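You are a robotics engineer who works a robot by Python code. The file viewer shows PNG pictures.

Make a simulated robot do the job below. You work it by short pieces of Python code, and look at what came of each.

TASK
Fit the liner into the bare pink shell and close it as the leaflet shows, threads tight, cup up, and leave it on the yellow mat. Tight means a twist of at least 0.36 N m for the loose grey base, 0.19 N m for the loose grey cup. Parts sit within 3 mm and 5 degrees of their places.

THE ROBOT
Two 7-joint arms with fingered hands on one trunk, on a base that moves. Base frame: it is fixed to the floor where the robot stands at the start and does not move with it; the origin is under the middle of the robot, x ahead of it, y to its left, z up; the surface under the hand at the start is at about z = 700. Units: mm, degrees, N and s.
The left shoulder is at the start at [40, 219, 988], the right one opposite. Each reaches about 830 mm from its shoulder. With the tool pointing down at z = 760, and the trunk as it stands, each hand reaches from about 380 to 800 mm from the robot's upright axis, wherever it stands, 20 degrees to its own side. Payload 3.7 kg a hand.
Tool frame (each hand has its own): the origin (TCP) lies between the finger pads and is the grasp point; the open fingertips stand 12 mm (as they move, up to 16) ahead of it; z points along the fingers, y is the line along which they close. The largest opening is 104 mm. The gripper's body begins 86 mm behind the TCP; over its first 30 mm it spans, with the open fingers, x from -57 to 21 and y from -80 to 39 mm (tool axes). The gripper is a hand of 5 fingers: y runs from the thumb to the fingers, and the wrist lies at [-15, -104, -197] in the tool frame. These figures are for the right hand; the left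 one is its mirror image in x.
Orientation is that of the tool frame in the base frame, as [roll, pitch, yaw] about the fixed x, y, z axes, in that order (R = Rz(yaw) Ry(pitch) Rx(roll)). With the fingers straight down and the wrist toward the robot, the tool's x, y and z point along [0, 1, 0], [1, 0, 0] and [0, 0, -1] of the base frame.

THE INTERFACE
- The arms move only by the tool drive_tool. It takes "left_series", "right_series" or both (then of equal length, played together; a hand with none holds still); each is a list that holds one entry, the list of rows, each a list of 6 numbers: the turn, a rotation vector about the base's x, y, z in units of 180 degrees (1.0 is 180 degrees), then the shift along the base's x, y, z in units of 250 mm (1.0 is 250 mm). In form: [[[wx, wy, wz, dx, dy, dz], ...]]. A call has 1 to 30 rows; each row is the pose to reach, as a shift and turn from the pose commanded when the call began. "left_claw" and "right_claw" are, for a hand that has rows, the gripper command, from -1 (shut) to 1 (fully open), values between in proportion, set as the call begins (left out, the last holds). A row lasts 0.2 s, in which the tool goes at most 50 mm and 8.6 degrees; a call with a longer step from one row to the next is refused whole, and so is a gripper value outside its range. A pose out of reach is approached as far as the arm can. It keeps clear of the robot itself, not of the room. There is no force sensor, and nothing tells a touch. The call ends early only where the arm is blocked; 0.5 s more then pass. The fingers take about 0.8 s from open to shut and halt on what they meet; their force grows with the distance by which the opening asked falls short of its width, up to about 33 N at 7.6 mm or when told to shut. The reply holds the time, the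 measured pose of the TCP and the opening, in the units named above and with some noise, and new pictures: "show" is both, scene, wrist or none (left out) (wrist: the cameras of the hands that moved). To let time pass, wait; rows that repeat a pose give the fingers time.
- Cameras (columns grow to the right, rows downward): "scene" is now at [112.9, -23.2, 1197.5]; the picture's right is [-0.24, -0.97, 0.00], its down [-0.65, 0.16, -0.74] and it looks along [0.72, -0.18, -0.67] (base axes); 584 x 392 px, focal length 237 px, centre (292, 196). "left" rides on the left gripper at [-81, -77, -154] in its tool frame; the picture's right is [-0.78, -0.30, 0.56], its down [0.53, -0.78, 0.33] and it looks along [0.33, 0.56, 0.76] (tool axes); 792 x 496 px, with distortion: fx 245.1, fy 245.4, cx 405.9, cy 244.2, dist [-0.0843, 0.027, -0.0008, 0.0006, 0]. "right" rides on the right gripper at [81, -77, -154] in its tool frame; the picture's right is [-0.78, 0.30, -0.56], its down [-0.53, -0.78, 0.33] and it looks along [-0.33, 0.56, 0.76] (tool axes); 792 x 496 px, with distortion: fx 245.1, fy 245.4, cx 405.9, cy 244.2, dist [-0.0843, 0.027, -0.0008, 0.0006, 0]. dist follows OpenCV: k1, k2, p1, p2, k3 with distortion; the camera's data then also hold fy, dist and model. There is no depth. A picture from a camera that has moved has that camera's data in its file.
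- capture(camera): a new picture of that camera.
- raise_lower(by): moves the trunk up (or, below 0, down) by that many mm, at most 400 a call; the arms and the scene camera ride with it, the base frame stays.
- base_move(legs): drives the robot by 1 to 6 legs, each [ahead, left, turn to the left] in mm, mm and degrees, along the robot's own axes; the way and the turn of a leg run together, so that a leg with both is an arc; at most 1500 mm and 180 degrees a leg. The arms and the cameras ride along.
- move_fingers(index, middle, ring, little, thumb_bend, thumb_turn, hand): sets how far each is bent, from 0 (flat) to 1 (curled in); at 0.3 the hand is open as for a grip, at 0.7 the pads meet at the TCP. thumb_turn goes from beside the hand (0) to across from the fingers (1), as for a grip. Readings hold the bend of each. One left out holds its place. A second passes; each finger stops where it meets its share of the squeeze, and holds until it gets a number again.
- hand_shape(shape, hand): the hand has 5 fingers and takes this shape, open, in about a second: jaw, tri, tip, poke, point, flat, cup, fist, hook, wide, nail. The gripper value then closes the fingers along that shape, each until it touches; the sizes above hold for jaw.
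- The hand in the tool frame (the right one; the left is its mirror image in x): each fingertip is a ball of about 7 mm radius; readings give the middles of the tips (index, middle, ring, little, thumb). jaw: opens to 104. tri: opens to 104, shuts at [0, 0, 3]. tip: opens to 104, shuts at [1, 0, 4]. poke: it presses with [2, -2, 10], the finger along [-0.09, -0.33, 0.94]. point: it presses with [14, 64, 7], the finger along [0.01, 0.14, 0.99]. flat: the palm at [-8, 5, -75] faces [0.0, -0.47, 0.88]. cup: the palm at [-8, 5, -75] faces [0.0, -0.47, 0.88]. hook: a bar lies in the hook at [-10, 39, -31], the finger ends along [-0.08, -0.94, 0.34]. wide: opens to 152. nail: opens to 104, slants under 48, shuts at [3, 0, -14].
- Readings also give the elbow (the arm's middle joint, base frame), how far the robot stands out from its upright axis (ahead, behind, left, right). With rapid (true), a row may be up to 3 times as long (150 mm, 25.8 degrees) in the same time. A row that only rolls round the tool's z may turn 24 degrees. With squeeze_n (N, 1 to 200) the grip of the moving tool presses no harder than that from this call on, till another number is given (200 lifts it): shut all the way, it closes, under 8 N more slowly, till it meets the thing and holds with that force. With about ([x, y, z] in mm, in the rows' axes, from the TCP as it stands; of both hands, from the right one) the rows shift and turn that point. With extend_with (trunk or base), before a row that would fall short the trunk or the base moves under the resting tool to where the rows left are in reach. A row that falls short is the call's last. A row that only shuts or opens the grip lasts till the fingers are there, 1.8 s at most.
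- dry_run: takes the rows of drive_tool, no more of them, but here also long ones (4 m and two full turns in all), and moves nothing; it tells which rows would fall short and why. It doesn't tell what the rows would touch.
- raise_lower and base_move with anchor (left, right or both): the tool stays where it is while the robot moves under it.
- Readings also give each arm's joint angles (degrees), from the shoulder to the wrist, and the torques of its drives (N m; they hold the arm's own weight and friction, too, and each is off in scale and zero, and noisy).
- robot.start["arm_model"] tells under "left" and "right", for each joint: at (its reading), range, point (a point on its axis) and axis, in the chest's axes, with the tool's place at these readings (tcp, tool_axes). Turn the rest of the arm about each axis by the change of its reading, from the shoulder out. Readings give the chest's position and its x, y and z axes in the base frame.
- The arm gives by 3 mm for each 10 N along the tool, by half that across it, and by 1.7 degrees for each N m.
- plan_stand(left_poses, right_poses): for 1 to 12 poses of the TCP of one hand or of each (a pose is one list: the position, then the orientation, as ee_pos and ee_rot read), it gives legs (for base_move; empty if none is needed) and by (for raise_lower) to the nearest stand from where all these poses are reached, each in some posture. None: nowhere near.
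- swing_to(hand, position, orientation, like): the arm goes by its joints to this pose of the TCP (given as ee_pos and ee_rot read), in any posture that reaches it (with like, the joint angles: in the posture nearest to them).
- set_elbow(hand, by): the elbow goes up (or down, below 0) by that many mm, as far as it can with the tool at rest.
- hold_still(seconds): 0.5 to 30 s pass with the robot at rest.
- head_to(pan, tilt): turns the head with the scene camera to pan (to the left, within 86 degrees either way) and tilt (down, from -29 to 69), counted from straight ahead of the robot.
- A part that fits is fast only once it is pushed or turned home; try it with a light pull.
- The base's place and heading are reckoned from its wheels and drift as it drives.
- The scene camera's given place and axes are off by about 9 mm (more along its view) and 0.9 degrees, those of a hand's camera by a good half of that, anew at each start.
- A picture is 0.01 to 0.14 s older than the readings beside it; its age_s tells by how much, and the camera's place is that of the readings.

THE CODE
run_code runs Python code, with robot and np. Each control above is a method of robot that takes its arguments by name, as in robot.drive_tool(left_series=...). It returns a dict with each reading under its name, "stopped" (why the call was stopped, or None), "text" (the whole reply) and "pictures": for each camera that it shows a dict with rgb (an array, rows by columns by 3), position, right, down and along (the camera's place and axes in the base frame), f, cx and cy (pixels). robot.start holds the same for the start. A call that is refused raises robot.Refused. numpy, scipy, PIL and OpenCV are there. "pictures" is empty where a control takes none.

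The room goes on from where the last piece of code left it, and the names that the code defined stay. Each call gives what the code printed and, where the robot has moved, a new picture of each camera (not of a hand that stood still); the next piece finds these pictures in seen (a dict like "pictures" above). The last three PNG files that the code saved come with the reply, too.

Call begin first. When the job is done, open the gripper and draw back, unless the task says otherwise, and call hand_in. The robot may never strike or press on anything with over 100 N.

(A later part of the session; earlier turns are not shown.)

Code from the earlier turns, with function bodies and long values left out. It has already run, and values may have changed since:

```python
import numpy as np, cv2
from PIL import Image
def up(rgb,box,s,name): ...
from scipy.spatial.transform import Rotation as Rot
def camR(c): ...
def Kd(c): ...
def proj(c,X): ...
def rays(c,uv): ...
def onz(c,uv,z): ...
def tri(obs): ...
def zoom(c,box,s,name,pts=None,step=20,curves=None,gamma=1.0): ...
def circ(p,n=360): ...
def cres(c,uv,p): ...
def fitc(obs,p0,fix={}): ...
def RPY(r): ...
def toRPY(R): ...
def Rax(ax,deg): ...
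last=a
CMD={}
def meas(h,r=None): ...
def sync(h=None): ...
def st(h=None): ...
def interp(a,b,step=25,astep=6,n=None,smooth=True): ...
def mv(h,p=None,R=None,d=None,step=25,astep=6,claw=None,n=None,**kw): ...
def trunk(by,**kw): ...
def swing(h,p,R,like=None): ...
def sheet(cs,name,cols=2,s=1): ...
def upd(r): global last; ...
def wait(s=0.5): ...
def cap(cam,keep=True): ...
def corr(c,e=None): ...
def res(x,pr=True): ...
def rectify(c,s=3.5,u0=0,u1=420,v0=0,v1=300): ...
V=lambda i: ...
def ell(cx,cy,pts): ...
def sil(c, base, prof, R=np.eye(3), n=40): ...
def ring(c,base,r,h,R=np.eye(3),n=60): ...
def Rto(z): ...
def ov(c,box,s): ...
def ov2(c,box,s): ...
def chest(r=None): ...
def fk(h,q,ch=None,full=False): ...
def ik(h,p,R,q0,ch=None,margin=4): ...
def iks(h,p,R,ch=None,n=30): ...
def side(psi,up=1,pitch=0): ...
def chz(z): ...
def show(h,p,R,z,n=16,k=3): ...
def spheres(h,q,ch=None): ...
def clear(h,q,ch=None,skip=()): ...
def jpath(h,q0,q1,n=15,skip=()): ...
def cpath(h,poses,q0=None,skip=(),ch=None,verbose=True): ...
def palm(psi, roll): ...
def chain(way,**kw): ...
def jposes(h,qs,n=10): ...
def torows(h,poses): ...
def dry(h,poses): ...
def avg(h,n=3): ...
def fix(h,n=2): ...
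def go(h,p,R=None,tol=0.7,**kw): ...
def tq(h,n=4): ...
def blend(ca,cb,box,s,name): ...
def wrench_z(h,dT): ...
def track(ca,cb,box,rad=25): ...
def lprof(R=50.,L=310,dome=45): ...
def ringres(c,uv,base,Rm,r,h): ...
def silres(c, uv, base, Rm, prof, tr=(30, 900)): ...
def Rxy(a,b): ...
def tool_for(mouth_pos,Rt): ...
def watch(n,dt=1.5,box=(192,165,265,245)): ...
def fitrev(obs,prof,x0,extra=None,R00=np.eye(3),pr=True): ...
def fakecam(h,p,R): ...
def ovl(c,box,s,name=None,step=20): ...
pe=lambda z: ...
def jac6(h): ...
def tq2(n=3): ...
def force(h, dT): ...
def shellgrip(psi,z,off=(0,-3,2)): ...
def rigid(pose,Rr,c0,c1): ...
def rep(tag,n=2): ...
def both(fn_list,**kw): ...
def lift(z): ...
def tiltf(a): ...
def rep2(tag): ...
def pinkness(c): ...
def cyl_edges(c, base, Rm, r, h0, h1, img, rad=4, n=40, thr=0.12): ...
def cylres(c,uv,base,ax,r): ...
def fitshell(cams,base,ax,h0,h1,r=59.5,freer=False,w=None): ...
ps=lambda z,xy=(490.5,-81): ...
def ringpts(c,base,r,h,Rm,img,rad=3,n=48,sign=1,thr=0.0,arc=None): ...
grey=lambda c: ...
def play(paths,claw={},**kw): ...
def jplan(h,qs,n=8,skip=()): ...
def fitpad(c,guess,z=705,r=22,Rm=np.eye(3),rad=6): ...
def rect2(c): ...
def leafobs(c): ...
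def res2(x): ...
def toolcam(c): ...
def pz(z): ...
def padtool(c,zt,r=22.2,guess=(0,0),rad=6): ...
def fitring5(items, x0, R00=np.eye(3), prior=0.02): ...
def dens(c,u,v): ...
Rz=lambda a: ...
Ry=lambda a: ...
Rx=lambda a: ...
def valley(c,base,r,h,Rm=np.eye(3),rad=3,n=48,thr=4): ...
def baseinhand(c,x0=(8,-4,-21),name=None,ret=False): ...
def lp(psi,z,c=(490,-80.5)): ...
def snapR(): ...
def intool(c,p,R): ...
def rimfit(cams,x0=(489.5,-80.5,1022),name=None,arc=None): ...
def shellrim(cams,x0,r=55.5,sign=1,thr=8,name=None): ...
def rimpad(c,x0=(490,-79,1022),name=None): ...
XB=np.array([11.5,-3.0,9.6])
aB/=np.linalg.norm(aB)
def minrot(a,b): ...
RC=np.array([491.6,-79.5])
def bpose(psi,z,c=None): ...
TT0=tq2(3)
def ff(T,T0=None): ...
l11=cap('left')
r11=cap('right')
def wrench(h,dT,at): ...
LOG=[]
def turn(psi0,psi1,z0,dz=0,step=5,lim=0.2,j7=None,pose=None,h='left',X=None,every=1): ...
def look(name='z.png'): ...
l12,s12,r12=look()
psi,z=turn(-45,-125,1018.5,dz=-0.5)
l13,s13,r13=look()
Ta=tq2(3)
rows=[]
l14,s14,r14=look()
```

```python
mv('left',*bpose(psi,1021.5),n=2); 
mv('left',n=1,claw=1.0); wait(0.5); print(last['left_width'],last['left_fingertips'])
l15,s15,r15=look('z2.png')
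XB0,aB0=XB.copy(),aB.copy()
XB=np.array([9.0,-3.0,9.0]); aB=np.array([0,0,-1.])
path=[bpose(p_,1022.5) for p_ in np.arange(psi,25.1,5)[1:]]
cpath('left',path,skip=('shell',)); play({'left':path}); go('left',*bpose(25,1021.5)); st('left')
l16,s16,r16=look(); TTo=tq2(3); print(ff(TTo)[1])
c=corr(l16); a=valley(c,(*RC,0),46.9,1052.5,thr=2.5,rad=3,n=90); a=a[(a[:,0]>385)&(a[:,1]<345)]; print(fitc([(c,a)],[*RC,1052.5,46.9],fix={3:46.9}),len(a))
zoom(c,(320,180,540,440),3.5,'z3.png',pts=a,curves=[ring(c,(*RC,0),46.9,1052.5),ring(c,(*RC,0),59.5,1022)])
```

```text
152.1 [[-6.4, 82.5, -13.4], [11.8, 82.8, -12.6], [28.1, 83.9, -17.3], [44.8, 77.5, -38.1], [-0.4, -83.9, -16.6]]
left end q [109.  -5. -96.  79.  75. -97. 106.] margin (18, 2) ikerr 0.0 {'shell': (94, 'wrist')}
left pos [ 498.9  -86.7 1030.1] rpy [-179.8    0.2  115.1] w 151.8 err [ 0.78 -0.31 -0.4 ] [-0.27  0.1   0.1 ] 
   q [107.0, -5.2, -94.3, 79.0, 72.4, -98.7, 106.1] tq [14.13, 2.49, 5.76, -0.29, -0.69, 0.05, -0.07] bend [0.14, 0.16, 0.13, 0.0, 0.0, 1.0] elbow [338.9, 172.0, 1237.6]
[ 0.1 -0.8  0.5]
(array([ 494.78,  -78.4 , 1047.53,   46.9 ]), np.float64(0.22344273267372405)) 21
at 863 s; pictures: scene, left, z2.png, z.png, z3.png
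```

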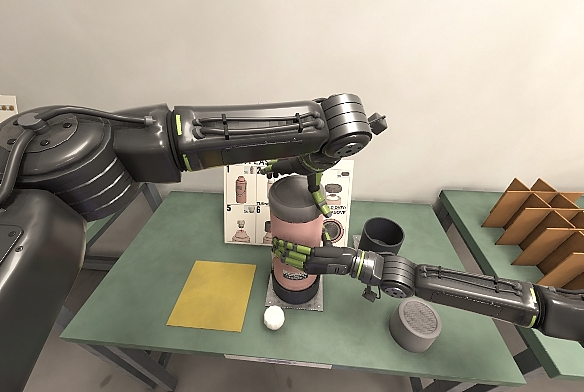

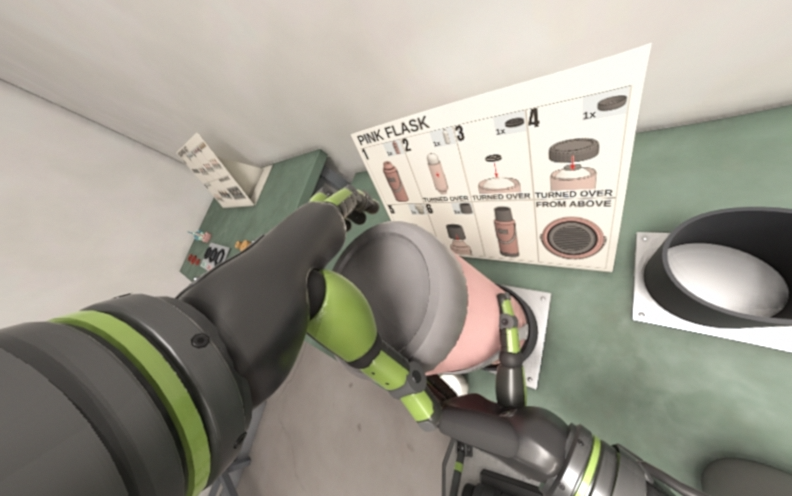

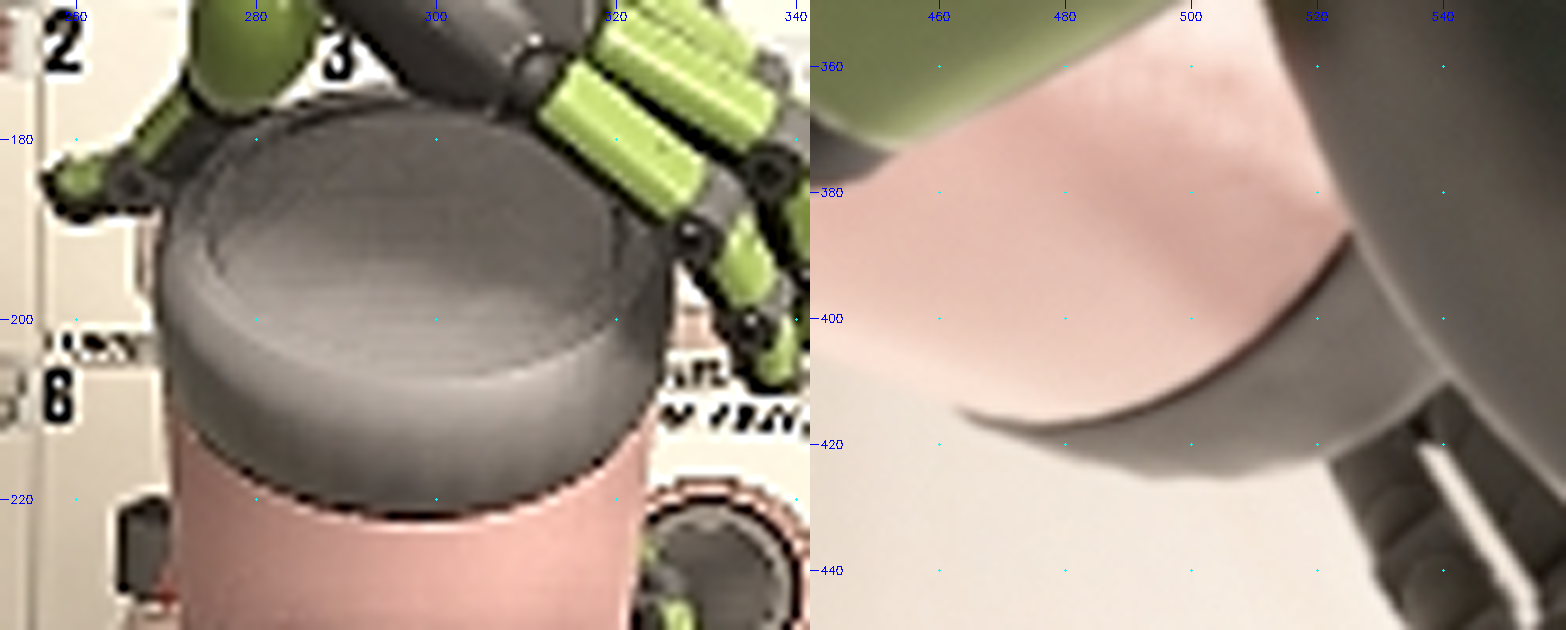

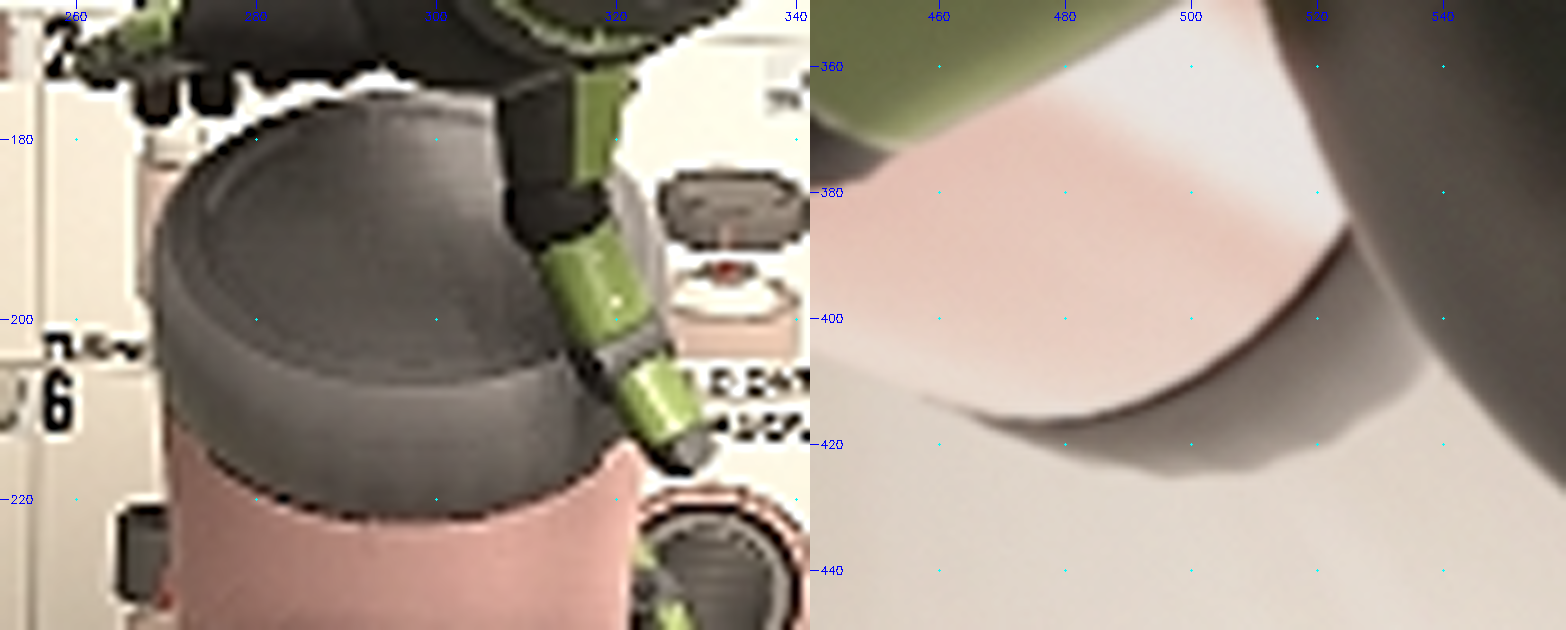

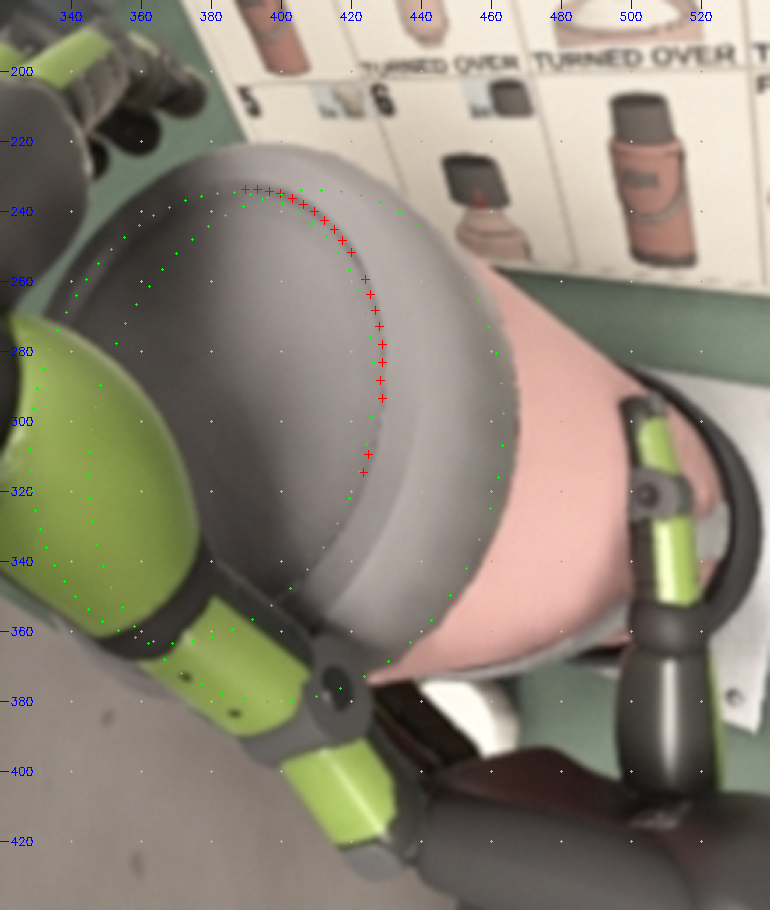

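```python
def regrip():
    mv('left',n=1,claw=0.88)
    upd(robot.move_fingers(hand='left',index=0.6,middle=0.6,ring=0.6,thumb_bend=0.6)); wait(0.5)
    print(last['left_width'],last['left_fingertips'],last['left_bend'])
regrip(); T=tq2(3); print(ff(T,TTo),np.round(T-TTo,2)[:,4:])
l17,s17,r17=look('z2.png')
TT0=TTo
psi,z=turn(25,-50,1021,dz=-0.5,lim=0.25)
l18,s18,r18=look(); print(last['left_fingertips'],last['right_fingertips'])
```

```text
118.5 [[-8.9, 54.8, 0.6], [11.7, 59.6, 1.2], [32.7, 55.4, -1.9], [44.4, 72.7, -31.2], [16.2, -76.8, -9.2]] [0.35, 0.31, 0.34, 0.08, 0.0, 1.0]
(array([-4.4, -0.4, -5.5]), array([3.4, 1.2, 0. ])) [[ 1.46  0.03 -0.05]
 [ 0.1  -0.   -0.  ]]
20.0 1021.0 [ 495.3  -79.1 1023.2] [ 0.1 -0.3  0.4] J7 -0.18 other [-0.25  0.12 -0.   -0.03]
15.0 1020.9 [ 494.2  -78.3 1024. ] [ 0.1 -0.2  0.4] J7 -0.23 other [-1.08 -0.    0.06 -0.04]
10.0 1020.9 [ 495.2  -79.5 1024.3] [ 0.2 -0.2  0.6] J7 -0.09 other [-1.1  -0.03  0.09 -0.03]
5.0 1020.9 [ 494.2  -79.8 1025.1] [-0.2 -0.3  0.6] J7 -0.17 other [-0.61  0.05  0.17  0.06]
0.0 1020.8 [ 494.3  -79.5 1024.4] [0.2 0.  0.6] J7 -0.14 other [-0.34 -0.02  0.14  0.04]
-5.0 1020.8 [ 494.6  -80.1 1023.8] [ 0.1 -0.   0.7] J7 -0.18 other [-1.16  0.03  0.19  0.01]
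-10.0 1020.8 [ 494.   -79.9 1024.7] [ 0.3 -0.1  0.5] J7 -0.23 other [-0.97 -0.03  0.18  0.03]
-15.0 1020.7 [ 494.1  -80.9 1022.6] [-0.1 -0.1  0.5] J7 -0.19 other [-1.    0.1   0.11 -0.13]
-20.0 1020.7 [ 495.7  -80.7 1024.1] [0.  0.1 0.5] J7 -0.16 other [-0.54 -0.02  0.32 -0.02]
-25.0 1020.7 [ 493.8  -81.1 1023.6] [ 0.2 -0.1  0.6] J7 -0.16 other [-0.76  0.05  0.31  0.  ]
-30.0 1020.6 [ 494.   -80.6 1023.5] [0.2 0.1 0.3] J7 -0.17 other [-0.68  0.04  0.08 -0.07]
-35.0 1020.6 [ 493.2  -81.7 1023.2] [-0.2  0.   0.2] J7 -0.18 other [-0.84 -0.04  0.29 -0.04]
-40.0 1020.6 [ 493.   -82.6 1022.7] [-0.1  0.1  0.1] J7 -0.19 other [-0.73 -0.    0.18 -0.02]
-45.0 1020.5 [ 492.8  -81.2 1025. ] [-0.   0.1  0.4] J7 -0.15 other [-0.59  0.08  0.06 -0.07]
-50.0 1020.5 [ 493.   -82.5 1023.9] [0.1 0.1 0.2] J7 -0.16 other [-0.69  0.12  0.03 -0.08]
[[-8.9, 54.8, 0.6], [13.4, 58.6, 1.2], [33.2, 54.0, -0.6], [45.7, 72.3, -32.0], [14.8, -76.3, -9.0]] [[6.0, 65.8, -0.8], [-10.3, 61.8, 3.9], [-28.1, 61.3, -1.3], [-44.5, 62.4, -23.4], [-0.1, -63.3, -0.5]]
at 876 s; pictures: scene, left, z2.png, z.png
```

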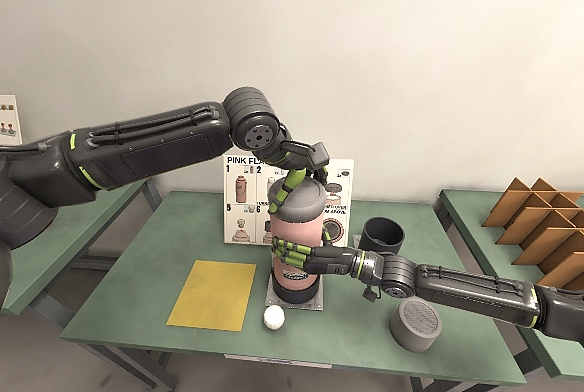

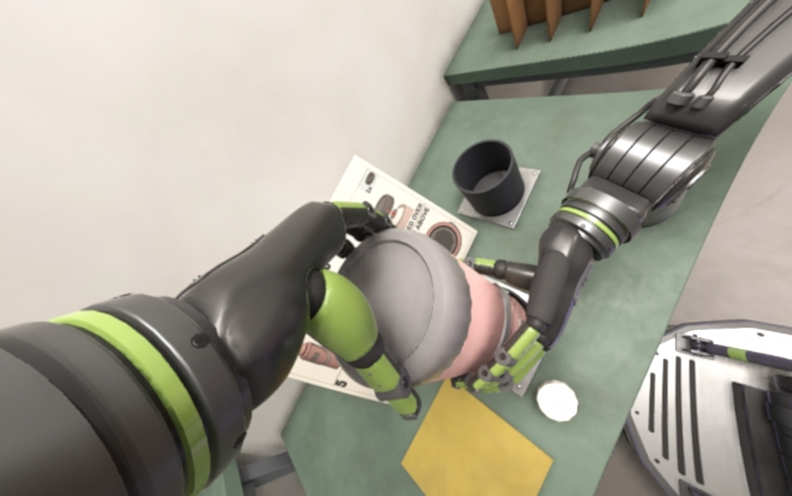

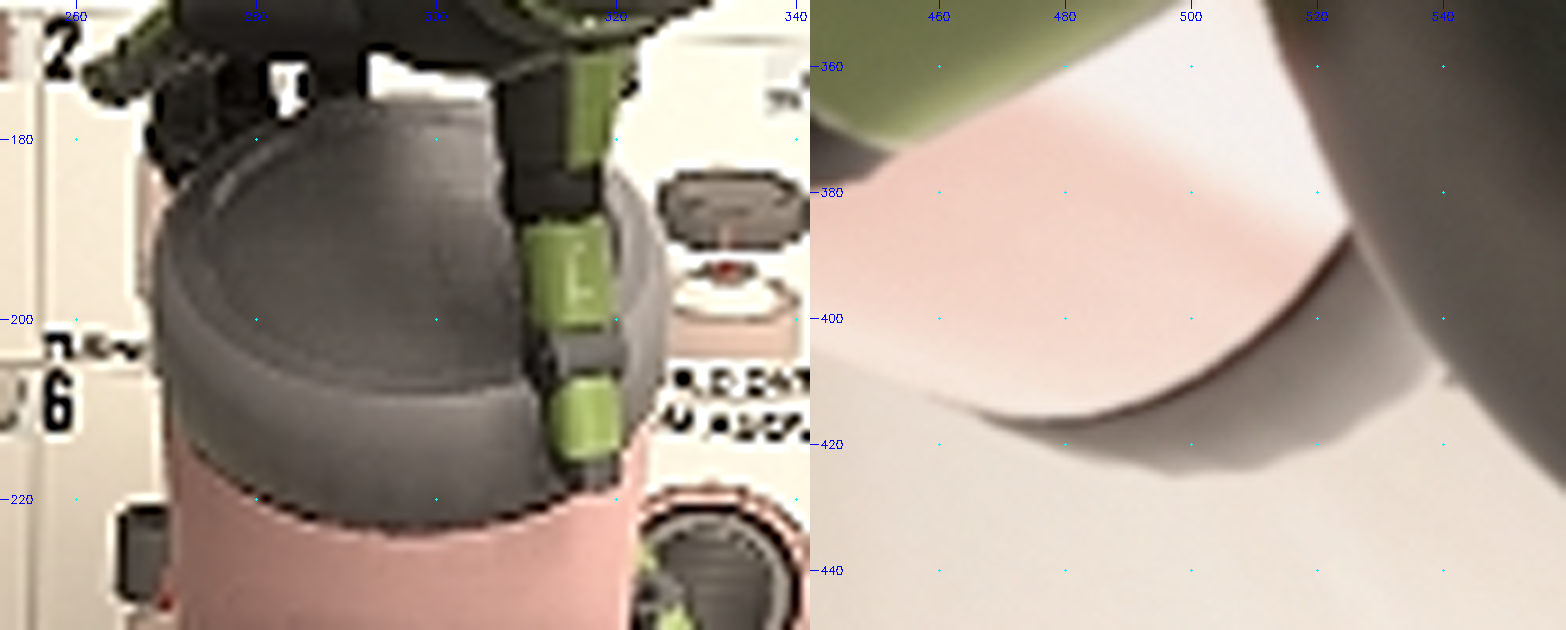

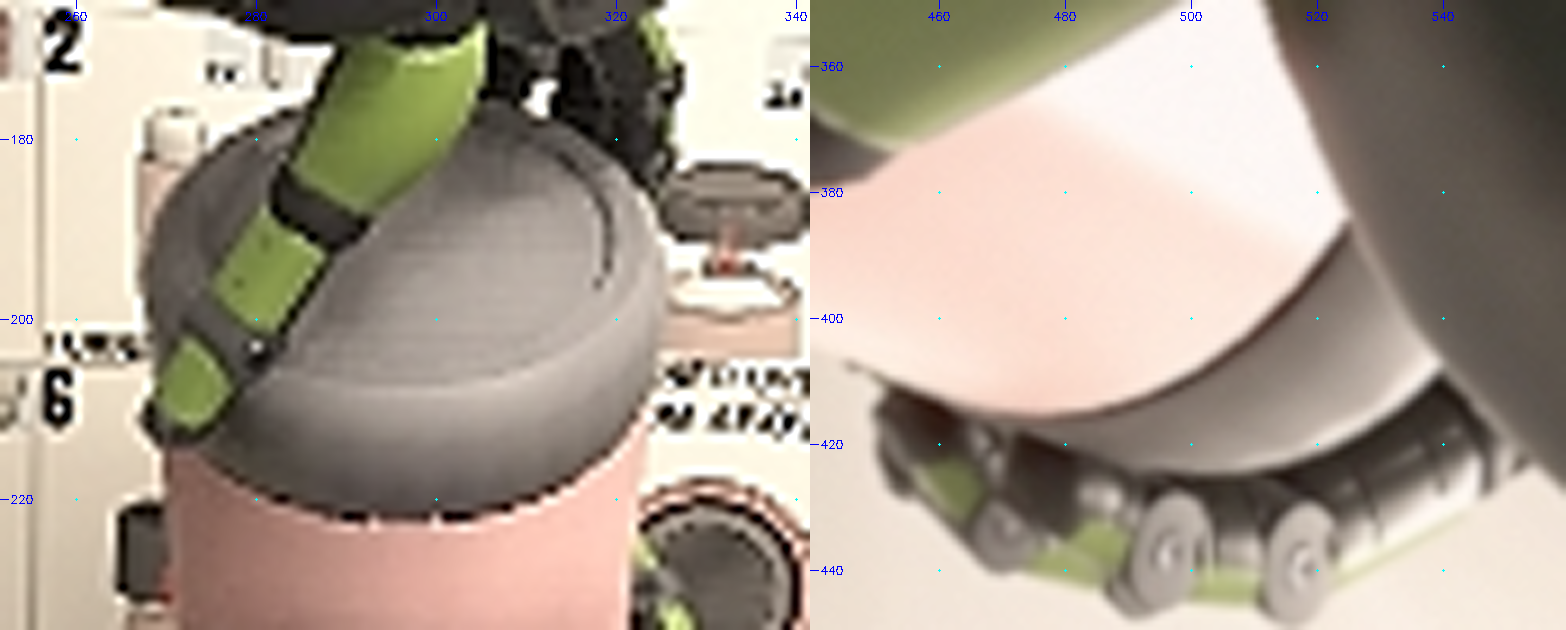

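```python
XB=np.array([9.5,-7.5,12.0])
mv('left',*bpose(-50,1019.5),n=2); T=tq2(2); print(ff(T,TTo)[1],np.round(T-TTo,2)[:,4:])
psi,z=turn(-50,-130,1019.5,dz=-0.7,lim=0.28)
l19,s19,r19=look(); print(last['left_fingertips'],last['right_fingertips'],last['left_joint angles'])
```

```text
[0.9 3.8 0.1] [[ 0.08  0.96 -0.07]
 [-0.12  0.11 -0.03]]
-55.0 1019.5 [ 492.4  -79.3 1019.7] [ 0.5 -0.   0.2] J7 -0.12 other [ 1.23  0.02  0.15 -0.08]
-60.0 1019.4 [ 492.8  -80.  1019.7] [0.2 0.4 0.4] J7 -0.14 other [ 1.36 -0.11  0.28 -0.07]
-65.0 1019.4 [ 492.4  -79.  1020.4] [0.4 0.1 0.4] J7 -0.07 other [ 1.96 -0.06  0.04 -0.06]
-70.0 1019.3 [ 492.3  -79.5 1022.1] [ 0.4 -0.1  0.5] J7 -0.15 other [ 1.9  -0.15  0.1  -0.1 ]
-75.0 1019.3 [ 492.7  -79.8 1021.7] [0.5 0.1 0.7] J7 -0.09 other [ 1.35 -0.08  0.16 -0.1 ]
-80.0 1019.2 [ 493.4  -80.1 1021.8] [0.3 0.2 0.6] J7 -0.15 other [ 1.28 -0.08  0.14 -0.12]
-85.0 1019.2 [ 491.8  -80.5 1022.1] [0.4 0.1 0.6] J7 -0.14 other [ 1.76 -0.03  0.12 -0.12]
-90.0 1019.1 [ 492.7  -79.2 1020.9] [0.4 0.  0.6] J7 -0.21 other [ 1.26 -0.16  0.13  0.  ]
-95.0 1019.1 [ 493.2  -79.6 1020.9] [ 0.4 -0.1  0.2] J7 -0.26 other [ 1.37 -0.17  0.12  0.  ]
-100.0 1019.1 [ 493.3  -80.3 1020.9] [ 0.4 -0.2  0.6] J7 -0.11 other [ 1.31 -0.16 -0.04  0.04]
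-105.0 1019.0 [ 492.7  -79.3 1021.3] [ 0.4 -0.3  0.7] J7 -0.2 other [ 1.71 -0.11  0.02 -0.05]
-110.0 1019.0 [ 493.   -78.7 1020.5] [ 0.5 -0.2  0.6] J7 -0.16 other [ 1.22 -0.07 -0.02  0.01]
-115.0 1018.9 [ 491.8  -79.3 1020.5] [ 0.3 -0.1  0.5] J7 -0.27 other [ 1.71 -0.11  0.2   0.1 ]
-120.0 1018.9 [ 492.7  -79.4 1022.4] [ 0.4 -0.2  0.6] J7 -0.25 other [ 1.86 -0.08 -0.04 -0.05]
-125.0 1018.8 [ 493.3  -78.9 1021.6] [ 0.2 -0.   0.6] J7 -0.16 other [ 1.22 -0.22  0.09  0.11]
-130.0 1018.8 [ 493.8  -79.9 1021.3] [ 0.2 -0.2  0.5] J7 -0.3 other [ 1.67 -0.06 -0.1   0.02]
stop None
[[-10.0, 52.2, 0.5], [11.9, 57.6, 2.5], [33.4, 51.9, -0.2], [45.7, 72.3, -32.0], [14.1, -77.1, -8.4]] [[4.7, 64.9, -0.9], [-11.1, 60.9, 3.5], [-28.1, 61.3, -1.3], [-44.5, 62.4, -23.4], [-0.1, -63.3, -0.5]] [93.9, -1.3, -75.2, 48.4, 119.4, -95.2, -74.4]
at 888 s; pictures: scene, left, z.png
```

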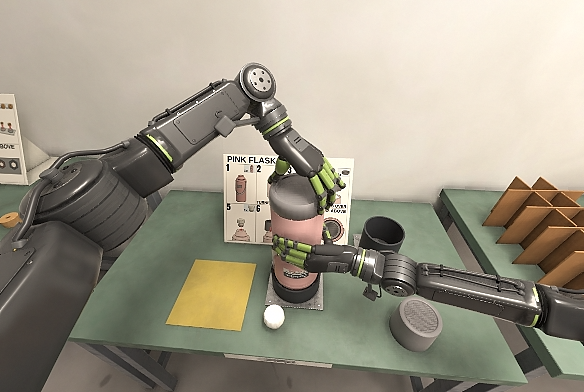

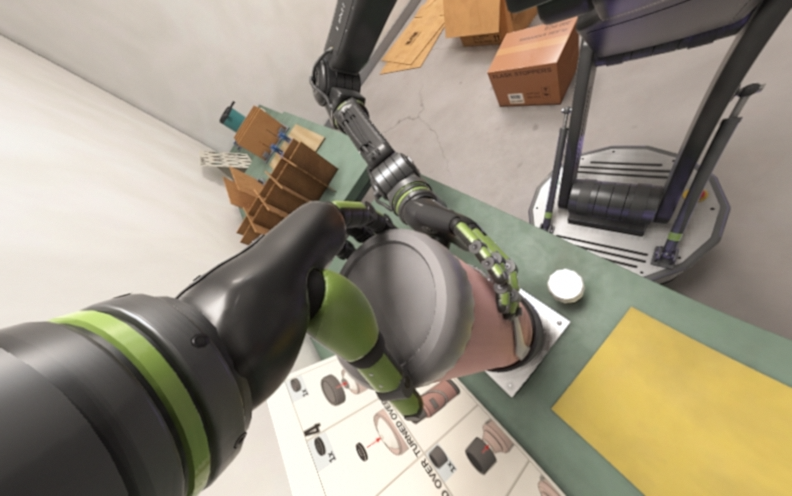

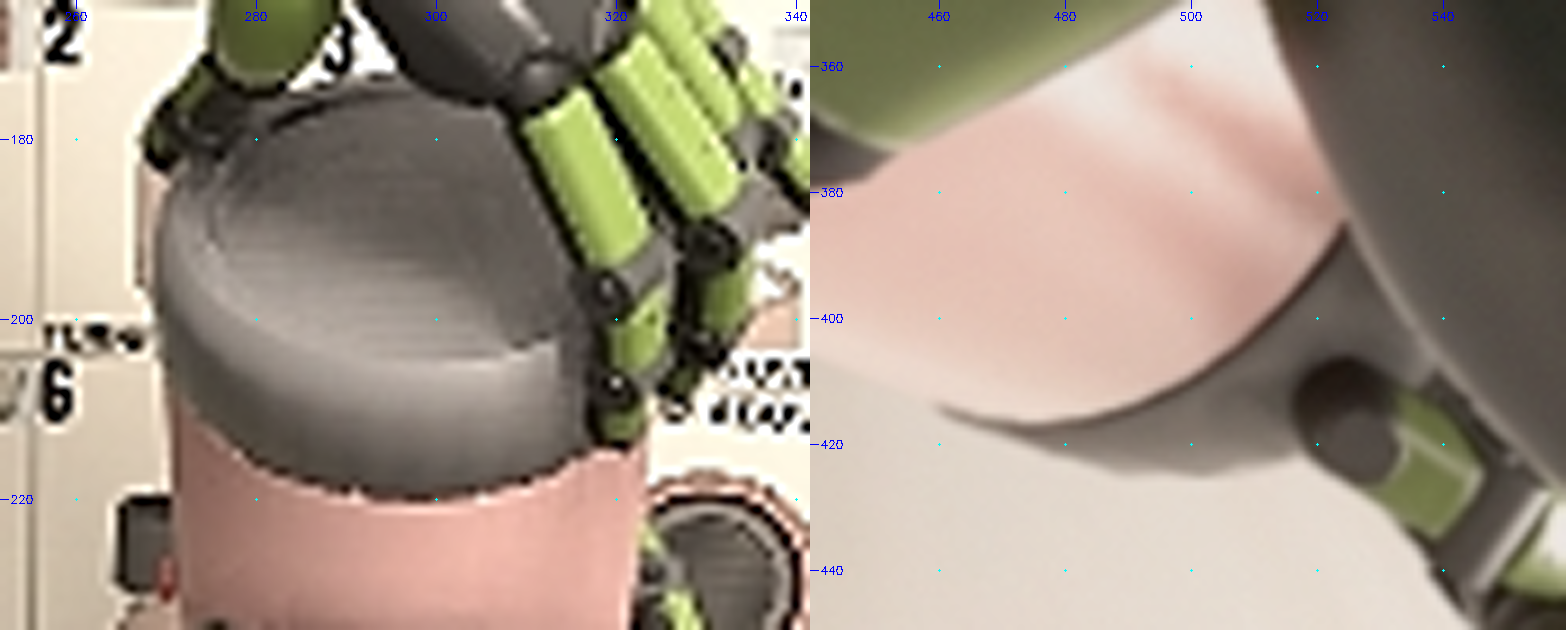

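```python
def back(psi,zb,psi1=25):
    global XB
    mv('left',n=1,claw=1.0)
    XB=np.array([9.0,-1.0,9.0]); fix('left',1)
    path=[bpose(psi,zb+8),bpose(psi,zb+20)]+[bpose(p_,zb+25) for p_ in np.linspace(psi,psi1,int(abs(psi1-psi)/7)+2)[1:]]
    play({'left':path}); go('left',*bpose(psi1,zb+25))
    l=cap('left'); c=corr(l); 
    a=valley(c,(*RC,0),46.9,zb+30.5,thr=2.5,rad=4,n=90); a=a[(a[:,0]>375)&(a[:,1]<350)]; f=fitc([(c,a)],[*RC,zb+30.5,46.9],fix={3:46.9,2:zb+30.5}); print('base at',f,len(a))
    return l,f[0]
l20,f=back(psi,1020); print(last['chest position']); st('right'); print(last['right_fingertips'])
l20,s20,r20=look()
mv('left',*bpose(25,1020),step=8); wait(0.5); TTo=tq2(3); print(ff(TTo,Ta)[1])
mv('left',n=1,claw=0.76); wait(0.5); print(last['left_width'],last['left_fingertips'],last['left_bend']); T=tq2(2); print(ff(T,TTo))
upd(robot.move_fingers(hand='left',index=0.6,middle=0.6,ring=0.6,thumb_bend=0.6)); wait(0.5)
print(last['left_width'],last['left_fingertips'],last['left_bend']); T=tq2(2); print(ff(T,TTo)); st('left')
```

```text
base at (array([ 493.1 ,  -79.51, 1050.5 ,   46.9 ]), np.float64(0.6225432810668556)) 43
[3.1, -1.8, 1137.4]
right pos [481.7 -82.4 922.3] rpy [-17.5  89.    3.8] w 113.6 err [ 0.02 -0.82  0.38] [-0.57 -0.38 -0.71] 
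   q [40.4, 58.7, -71.6, 116.2, 49.3, 11.9, -83.5] tq [9.48, 6.25, 4.85, 2.64, 0.35, 1.29, 0.11] bend [0.27, 0.29, 0.29, 0.23, 0.36, 0.97] elbow [164.5, -480.4, 1004.1]
[[5.8, 65.1, -1.2], [-10.0, 62.2, 3.7], [-28.1, 61.3, -1.3], [-44.5, 62.4, -23.4], [-0.1, -63.3, -0.5]]
[ 0.1 -4.7  1.5]
133.5 [[-6.0, 73.0, -7.3], [10.9, 73.6, -5.3], [27.3, 74.2, -9.6], [44.4, 70.9, -30.0], [0.4, -74.5, -6.8]] [0.21, 0.22, 0.2, 0.12, 0.0, 1.0]
(array([-0.1,  0. ,  0.1]), array([ 0.5,  0.3, -0. ]))
117.1 [[-7.0, 60.9, -0.7], [12.8, 63.4, 0.2], [33.7, 60.1, -2.3], [44.9, 71.2, -30.4], [16.0, -68.3, -5.3]] [0.31, 0.28, 0.3, 0.12, 0.0, 1.0]
(array([-4.1,  1.2, -3.4]), array([ 1.6,  0.1, -0.3]))
left pos [ 498.   -87.2 1031.4] rpy [179.4   0.3 115. ] w 117.1 err [1.69 0.03 2.4 ] [-0.02 -0.67  0.  ] 
   q [109.3, -5.1, -95.6, 79.5, 74.2, -97.7, 106.5] tq [11.48, 1.96, 4.72, 0.77, 0.48, -0.27, -0.22] bend [0.31, 0.28, 0.3, 0.12, 0.0, 1.0] elbow [340.7, 171.5, 1240.3]
at 909 s; pictures: scene, left, z.png
```

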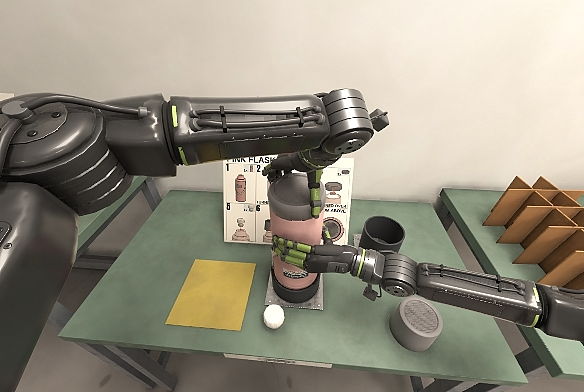

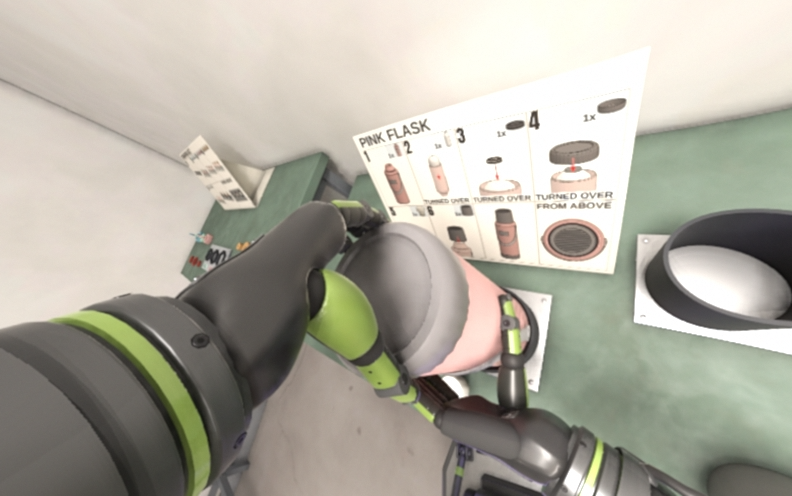

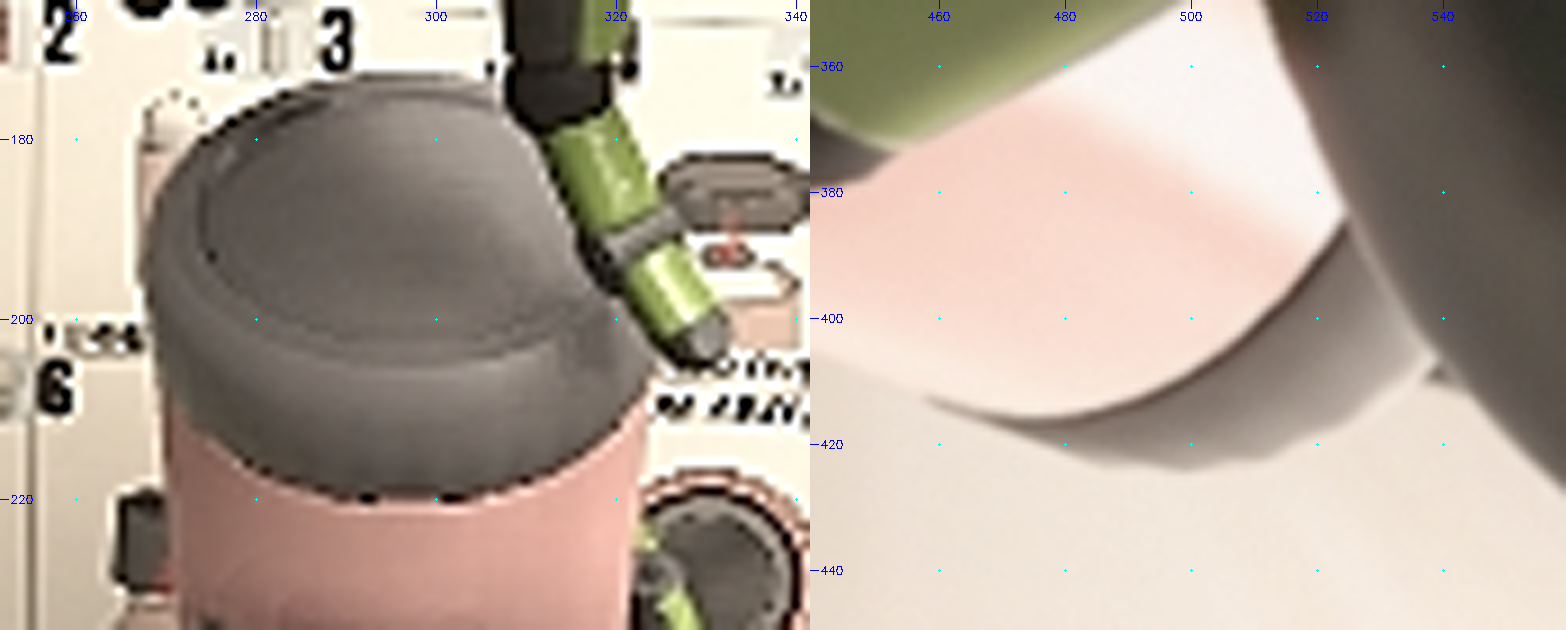

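```python
RC=np.array([492.5,-79.5])
def settle(psi,zb,k=1.2):
    global XB
    p,R=avg('left',3); e=p-CMD['left'][0]; pn=CMD['left'][0]+k*e; Rn=CMD['left'][1]
    XB=Rn.T@(np.r_[RC,zb]-pn); mv('left',pn,Rn,n=1); T=tq2(3); print('XB',XB,'e',e,ff(T,TTo),np.round(T-TTo,2)[:,4:]); return T
T=settle(25,1020); TT0=T
psi,z=turn(25,-125,1020,dz=-1.2,lim=0.27)
l21,s21,r21=look(); print(last['left_fingertips'],last['right_fingertips'],last['chest position'])
```

```text
XB [ 9.44 -2.04 11.88] e [1.69 0.03 2.4 ] (array([-2.5,  0.4,  1.7]), array([ 0.5, -0.1, -0.4])) [[ 0.34 -0.18 -0.07]
 [ 0.01 -0.08  0.  ]]
20.0 1020.0 [ 493.2  -79.9 1020.1] [-0.1 -0.4  0.1] J7 -0.04 other [ 0.27 -0.13 -0.04  0.08]
15.0 1019.9 [ 492.4  -79.3 1020.2] [-0.1 -0.4 -0.2] J7 -0.03 other [ 0.35 -0.05 -0.12 -0.02]
10.0 1019.9 [ 492.7  -80.3 1019. ] [-0.1 -0.4  0.1] J7 -0.03 other [ 0.7  -0.1   0.01  0.  ]
5.0 1019.8 [ 492.3  -79.3 1019. ] [ 0.  -0.5 -0.1] J7 -0.08 other [ 1.1   0.03 -0.17 -0.02]
0.0 1019.8 [ 492.4  -80.2 1020.4] [-0.3 -0.4  0.2] J7 -0.04 other [ 0.54 -0.04 -0.17 -0.03]
-5.0 1019.8 [ 492.7  -79.2 1021.3] [-0.1 -0.4  0.3] J7 -0.11 other [ 0.79 -0.03 -0.16 -0.08]
-10.0 1019.7 [ 491.8  -80.2 1020.4] [-0.1 -0.4 -0. ] J7 -0.03 other [ 0.7  -0.02  0.03  0.01]
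-15.0 1019.7 [ 492.   -79.6 1020.1] [-0.1 -0.3  0.3] J7 -0.0 other [ 0.39 -0.05 -0.15 -0.01]
-20.0 1019.6 [ 492.5  -79.1 1019.3] [-0.4 -0.5  0.1] J7 -0.01 other [ 0.94 -0.06 -0.09 -0.03]
-25.0 1019.6 [ 493.   -79.3 1019.3] [-0.5 -0.3  0. ] J7 -0.03 other [ 1.44 -0.12  0.02  0.  ]
-30.0 1019.6 [ 492.1  -79.1 1019. ] [-0.2 -0.3  0.1] J7 0.01 other [ 1.1  -0.25  0.09  0.05]
-35.0 1019.5 [ 492.1  -79.4 1019.5] [-0.4 -0.4  0. ] J7 0.01 other [ 1.01 -0.16  0.    0.  ]
-40.0 1019.5 [ 492.4  -79.4 1019.6] [-0.4 -0.3  0. ] J7 -0.08 other [ 1.07 -0.1  -0.13 -0.03]
-45.0 1019.4 [ 492.6  -78.2 1018.8] [-0.7 -0.1  0.3] J7 0.1 other [ 1.33 -0.12 -0.11 -0.02]
-50.0 1019.4 [ 493.   -78.5 1019. ] [-0.3  0.2 -0.1] J7 0.01 other [ 1.1  -0.22 -0.15 -0.02]
-55.0 1019.4 [ 493.3  -78.6 1019.1] [-0.2 -0.3 -0.1] J7 0.01 other [ 1.58 -0.13 -0.22 -0.14]
-60.0 1019.3 [ 492.6  -80.3 1019.5] [-0.4  0.   0.2] J7 -0.0 other [ 1.73 -0.15 -0.25 -0.06]
-65.0 1019.3 [ 492.8  -80.5 1019.6] [-0.3  0.2  0. ] J7 -0.01 other [ 0.99 -0.21 -0.34  0.08]
-70.0 1019.2 [ 492.6  -80.1 1018.4] [-0.3  0.3  0.2] J7 -0.05 other [ 0.66 -0.15 -0.31 -0.03]
-75.0 1019.2 [ 493.7  -80.1 1019.6] [-0.3  0.4  0. ] J7 0.07 other [ 1.19 -0.1  -0.47 -0.03]
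-80.0 1019.2 [ 492.3  -78.5 1020.2] [-0.2  0.4  0.1] J7 -0.01 other [ 1.04 -0.08 -0.54  0.  ]
-85.0 1019.1 [ 492.7  -78.9 1020.2] [-0.3  0.2 -0.1] J7 -0.03 other [ 1.09 -0.05 -0.63 -0.1 ]
-90.0 1019.1 [ 494.1  -79.4 1020.5] [-0.3  0.3  0.3] J7 -0.0 other [ 0.9  -0.12 -0.51 -0.04]
-95.0 1019.0 [ 493.7  -78.3 1019.1] [-0.3  0.4  0.1] J7 -0.02 other [ 0.95 -0.11 -0.56 -0.05]
-100.0 1019.0 [ 493.8  -78.7 1019.6] [-0.1  0.4  0.1] J7 -0.06 other [ 1.07 -0.11 -0.58 -0.01]
-105.0 1019.0 [ 493.6  -79.5 1019.4] [-0.2  0.5  0. ] J7 -0.11 other [ 1.38 -0.1  -0.62 -0.08]
-110.0 1018.9 [ 492.7  -78.8 1020.5] [-0.2  0.3 -0.1] J7 -0.08 other [ 1.22 -0.18 -0.58 -0.07]
-115.0 1018.9 [ 492.7  -79.5 1020.3] [-0.1  0.2  0.1] J7 -0.09 other [ 1.04 -0.14 -0.49 -0.02]
-120.0 1018.8 [ 493.7  -79.2 1019.8] [-0.   0.4  0. ] J7 -0.06 other [ 0.73 -0.1  -1.04  0.1 ]
-125.0 1018.8 [ 493.1  -78.6 1019.9] [-0.1  0.6  0.1] J7 -0.08 other [ 0.84 -0.18 -0.43 -0.01]
[[-8.0, 60.3, 0.0], [12.3, 63.0, 1.0], [33.9, 58.7, -2.6], [44.4, 70.6, -30.1], [17.1, -68.8, -5.7]] [[4.9, 64.7, -0.5], [-11.0, 61.1, 3.4], [-28.0, 60.0, 0.6], [-44.5, 62.4, -23.4], [-0.1, -63.3, -0.5]] [2.9, -0.6, 1134.5]
at 930 s; pictures: scene, left, z.png
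```

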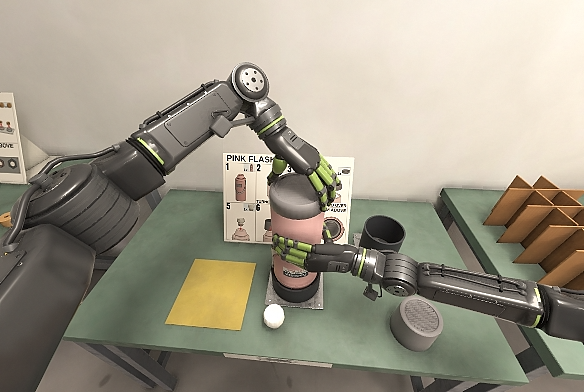

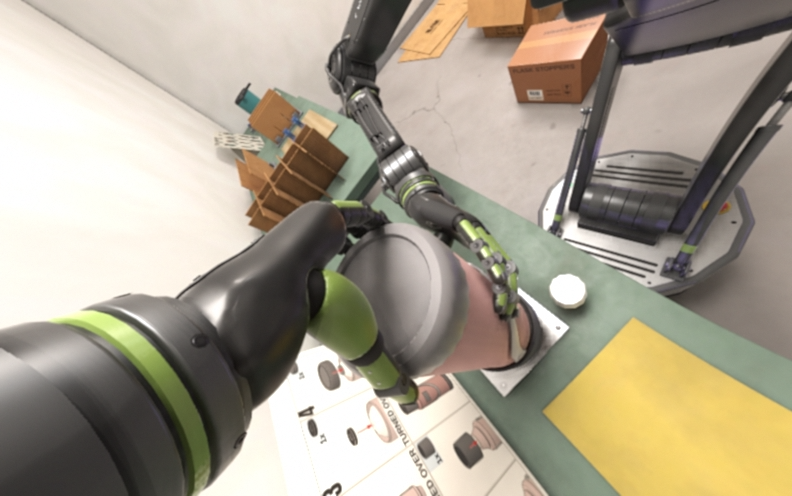

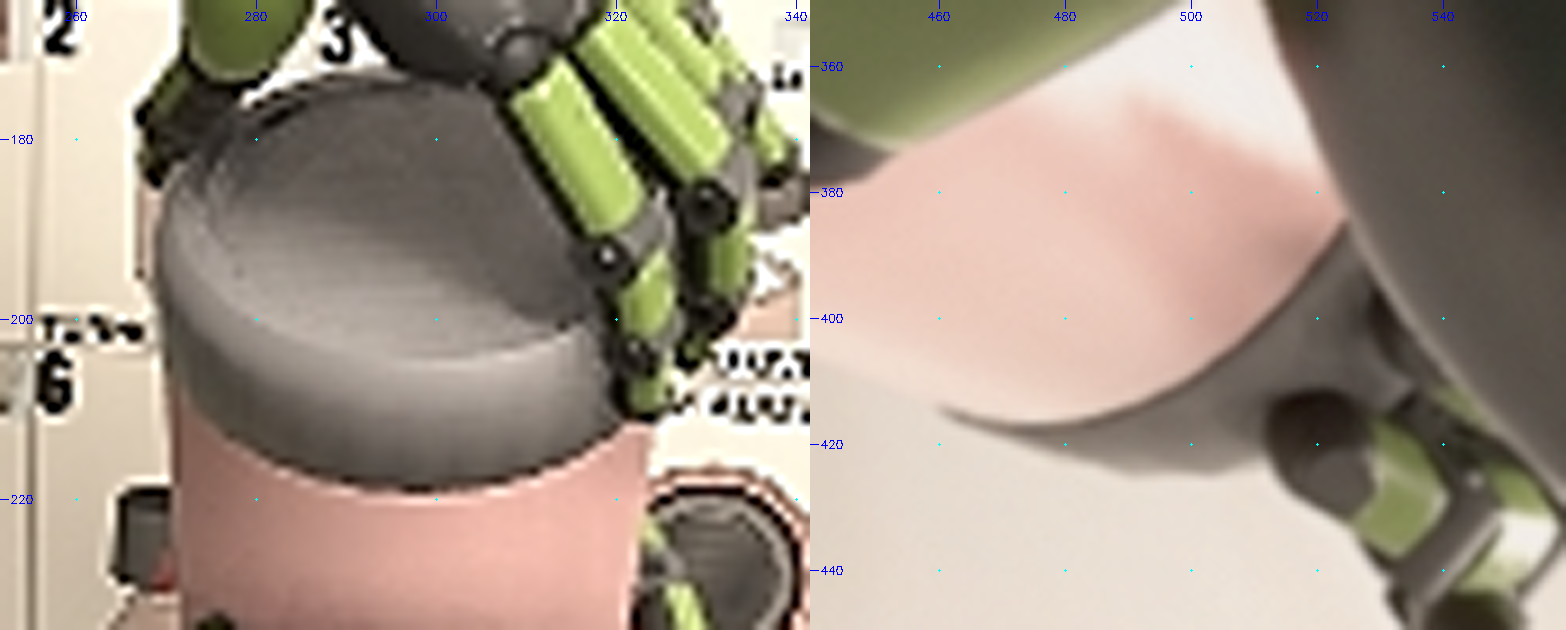

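```python
def cycle(psi,zb,end=-120,lim=0.22,step=5):
    global TTo,TT0
    l,f=back(psi,zb); r_=cap('right')
    mv('left',*bpose(25,zb),step=8); wait(0.5); TTo=tq2(3)
    mv('left',n=1,claw=0.76)
    upd(robot.move_fingers(hand='left',index=0.6,middle=0.6,ring=0.6,thumb_bend=0.6)); wait(0.5)
    print(last['left_width'],last['left_fingertips'])
    TT0=settle(25,zb)
    return turn(25,end,zb,dz=-0.7,lim=lim,every=3,step=step)+(r_,)
psi,z,r22a=cycle(psi,1019.5)
l22,s22,r22=look(); print(last['left_fingertips'],last['right_fingertips'],last['chest position'])
Image.fromarray(np.hstack([zoom(c,(450,375,545,435),6,None,step=0,gamma=0.8) for c in (r16,r20,r22a)])).save('z2.png')
```

```text
base at (array([ 494.03,  -78.87, 1050.  ,   46.9 ]), np.float64(0.8657533883580638)) 45
116.8 [[-6.9, 62.0, -1.3], [12.4, 65.4, 1.1], [31.0, 61.5, -2.1], [44.3, 69.9, -30.1], [15.1, -68.7, -6.0]]
XB [ 9.51 -2.47 10.8 ] e [1.29 0.13 1.5 ] (array([-1.3,  1.3,  1.4]), array([ 0.9, -0.6, -0. ])) [[ 0.1  -0.33 -0.15]
 [ 0.02 -0.03 -0.  ]]
10.0 1019.4 [ 492.4  -79.7 1018.8] [-0.  -0.3  0. ] J7 -0.07 other [ 0.08 -0.07 -0.07  0.01]
-5.0 1019.4 [ 491.8  -78.  1021. ] [ 0.   0.1 -0.1] J7 -0.01 other [ 0.33 -0.05 -0.27 -0.05]
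-20.0 1019.3 [ 492.1  -80.1 1020.2] [ 0.1 -0.  -0.2] J7 -0.04 other [ 0.62 -0.08 -0.28  0.02]
-35.0 1019.2 [ 491.7  -79.2 1019.8] [-0.2  0.2 -0. ] J7 0.08 other [ 0.92 -0.09 -0.24 -0.06]
-50.0 1019.1 [ 492.1  -79.3 1019.8] [ 0.1 -0.1 -0.1] J7 0.06 other [ 1.69 -0.19 -0.33  0.04]
-65.0 1019.1 [ 493.   -78.3 1020.4] [0.  0.2 0.2] J7 0.01 other [ 1.6  -0.19 -0.43 -0.03]
-80.0 1019.0 [ 493.2  -79.4 1019.8] [0.2 0.  0.2] J7 -0.06 other [ 1.92 -0.2  -0.4   0.01]
-95.0 1018.9 [ 493.1  -79.  1020.5] [0.3 0.1 0.5] J7 -0.09 other [ 1.48 -0.06 -0.6  -0.06]
-110.0 1018.8 [ 494.9  -78.6 1020.6] [0.2 0.2 0.7] J7 -0.26 other [ 1.13 -0.13 -0.65 -0.07]
stop None
[[-6.9, 62.0, -1.3], [12.8, 64.4, 0.8], [31.7, 61.3, -3.4], [44.3, 69.9, -30.1], [14.7, -68.0, -5.7]] [[5.2, 65.4, -0.7], [-11.1, 60.6, 4.3], [-27.3, 59.8, -0.3], [-44.5, 62.4, -23.4], [-0.1, -63.3, -0.5]] [3.0, -0.8, 1142.6]
at 967 s; pictures: scene, left, z.png, z2.png
```

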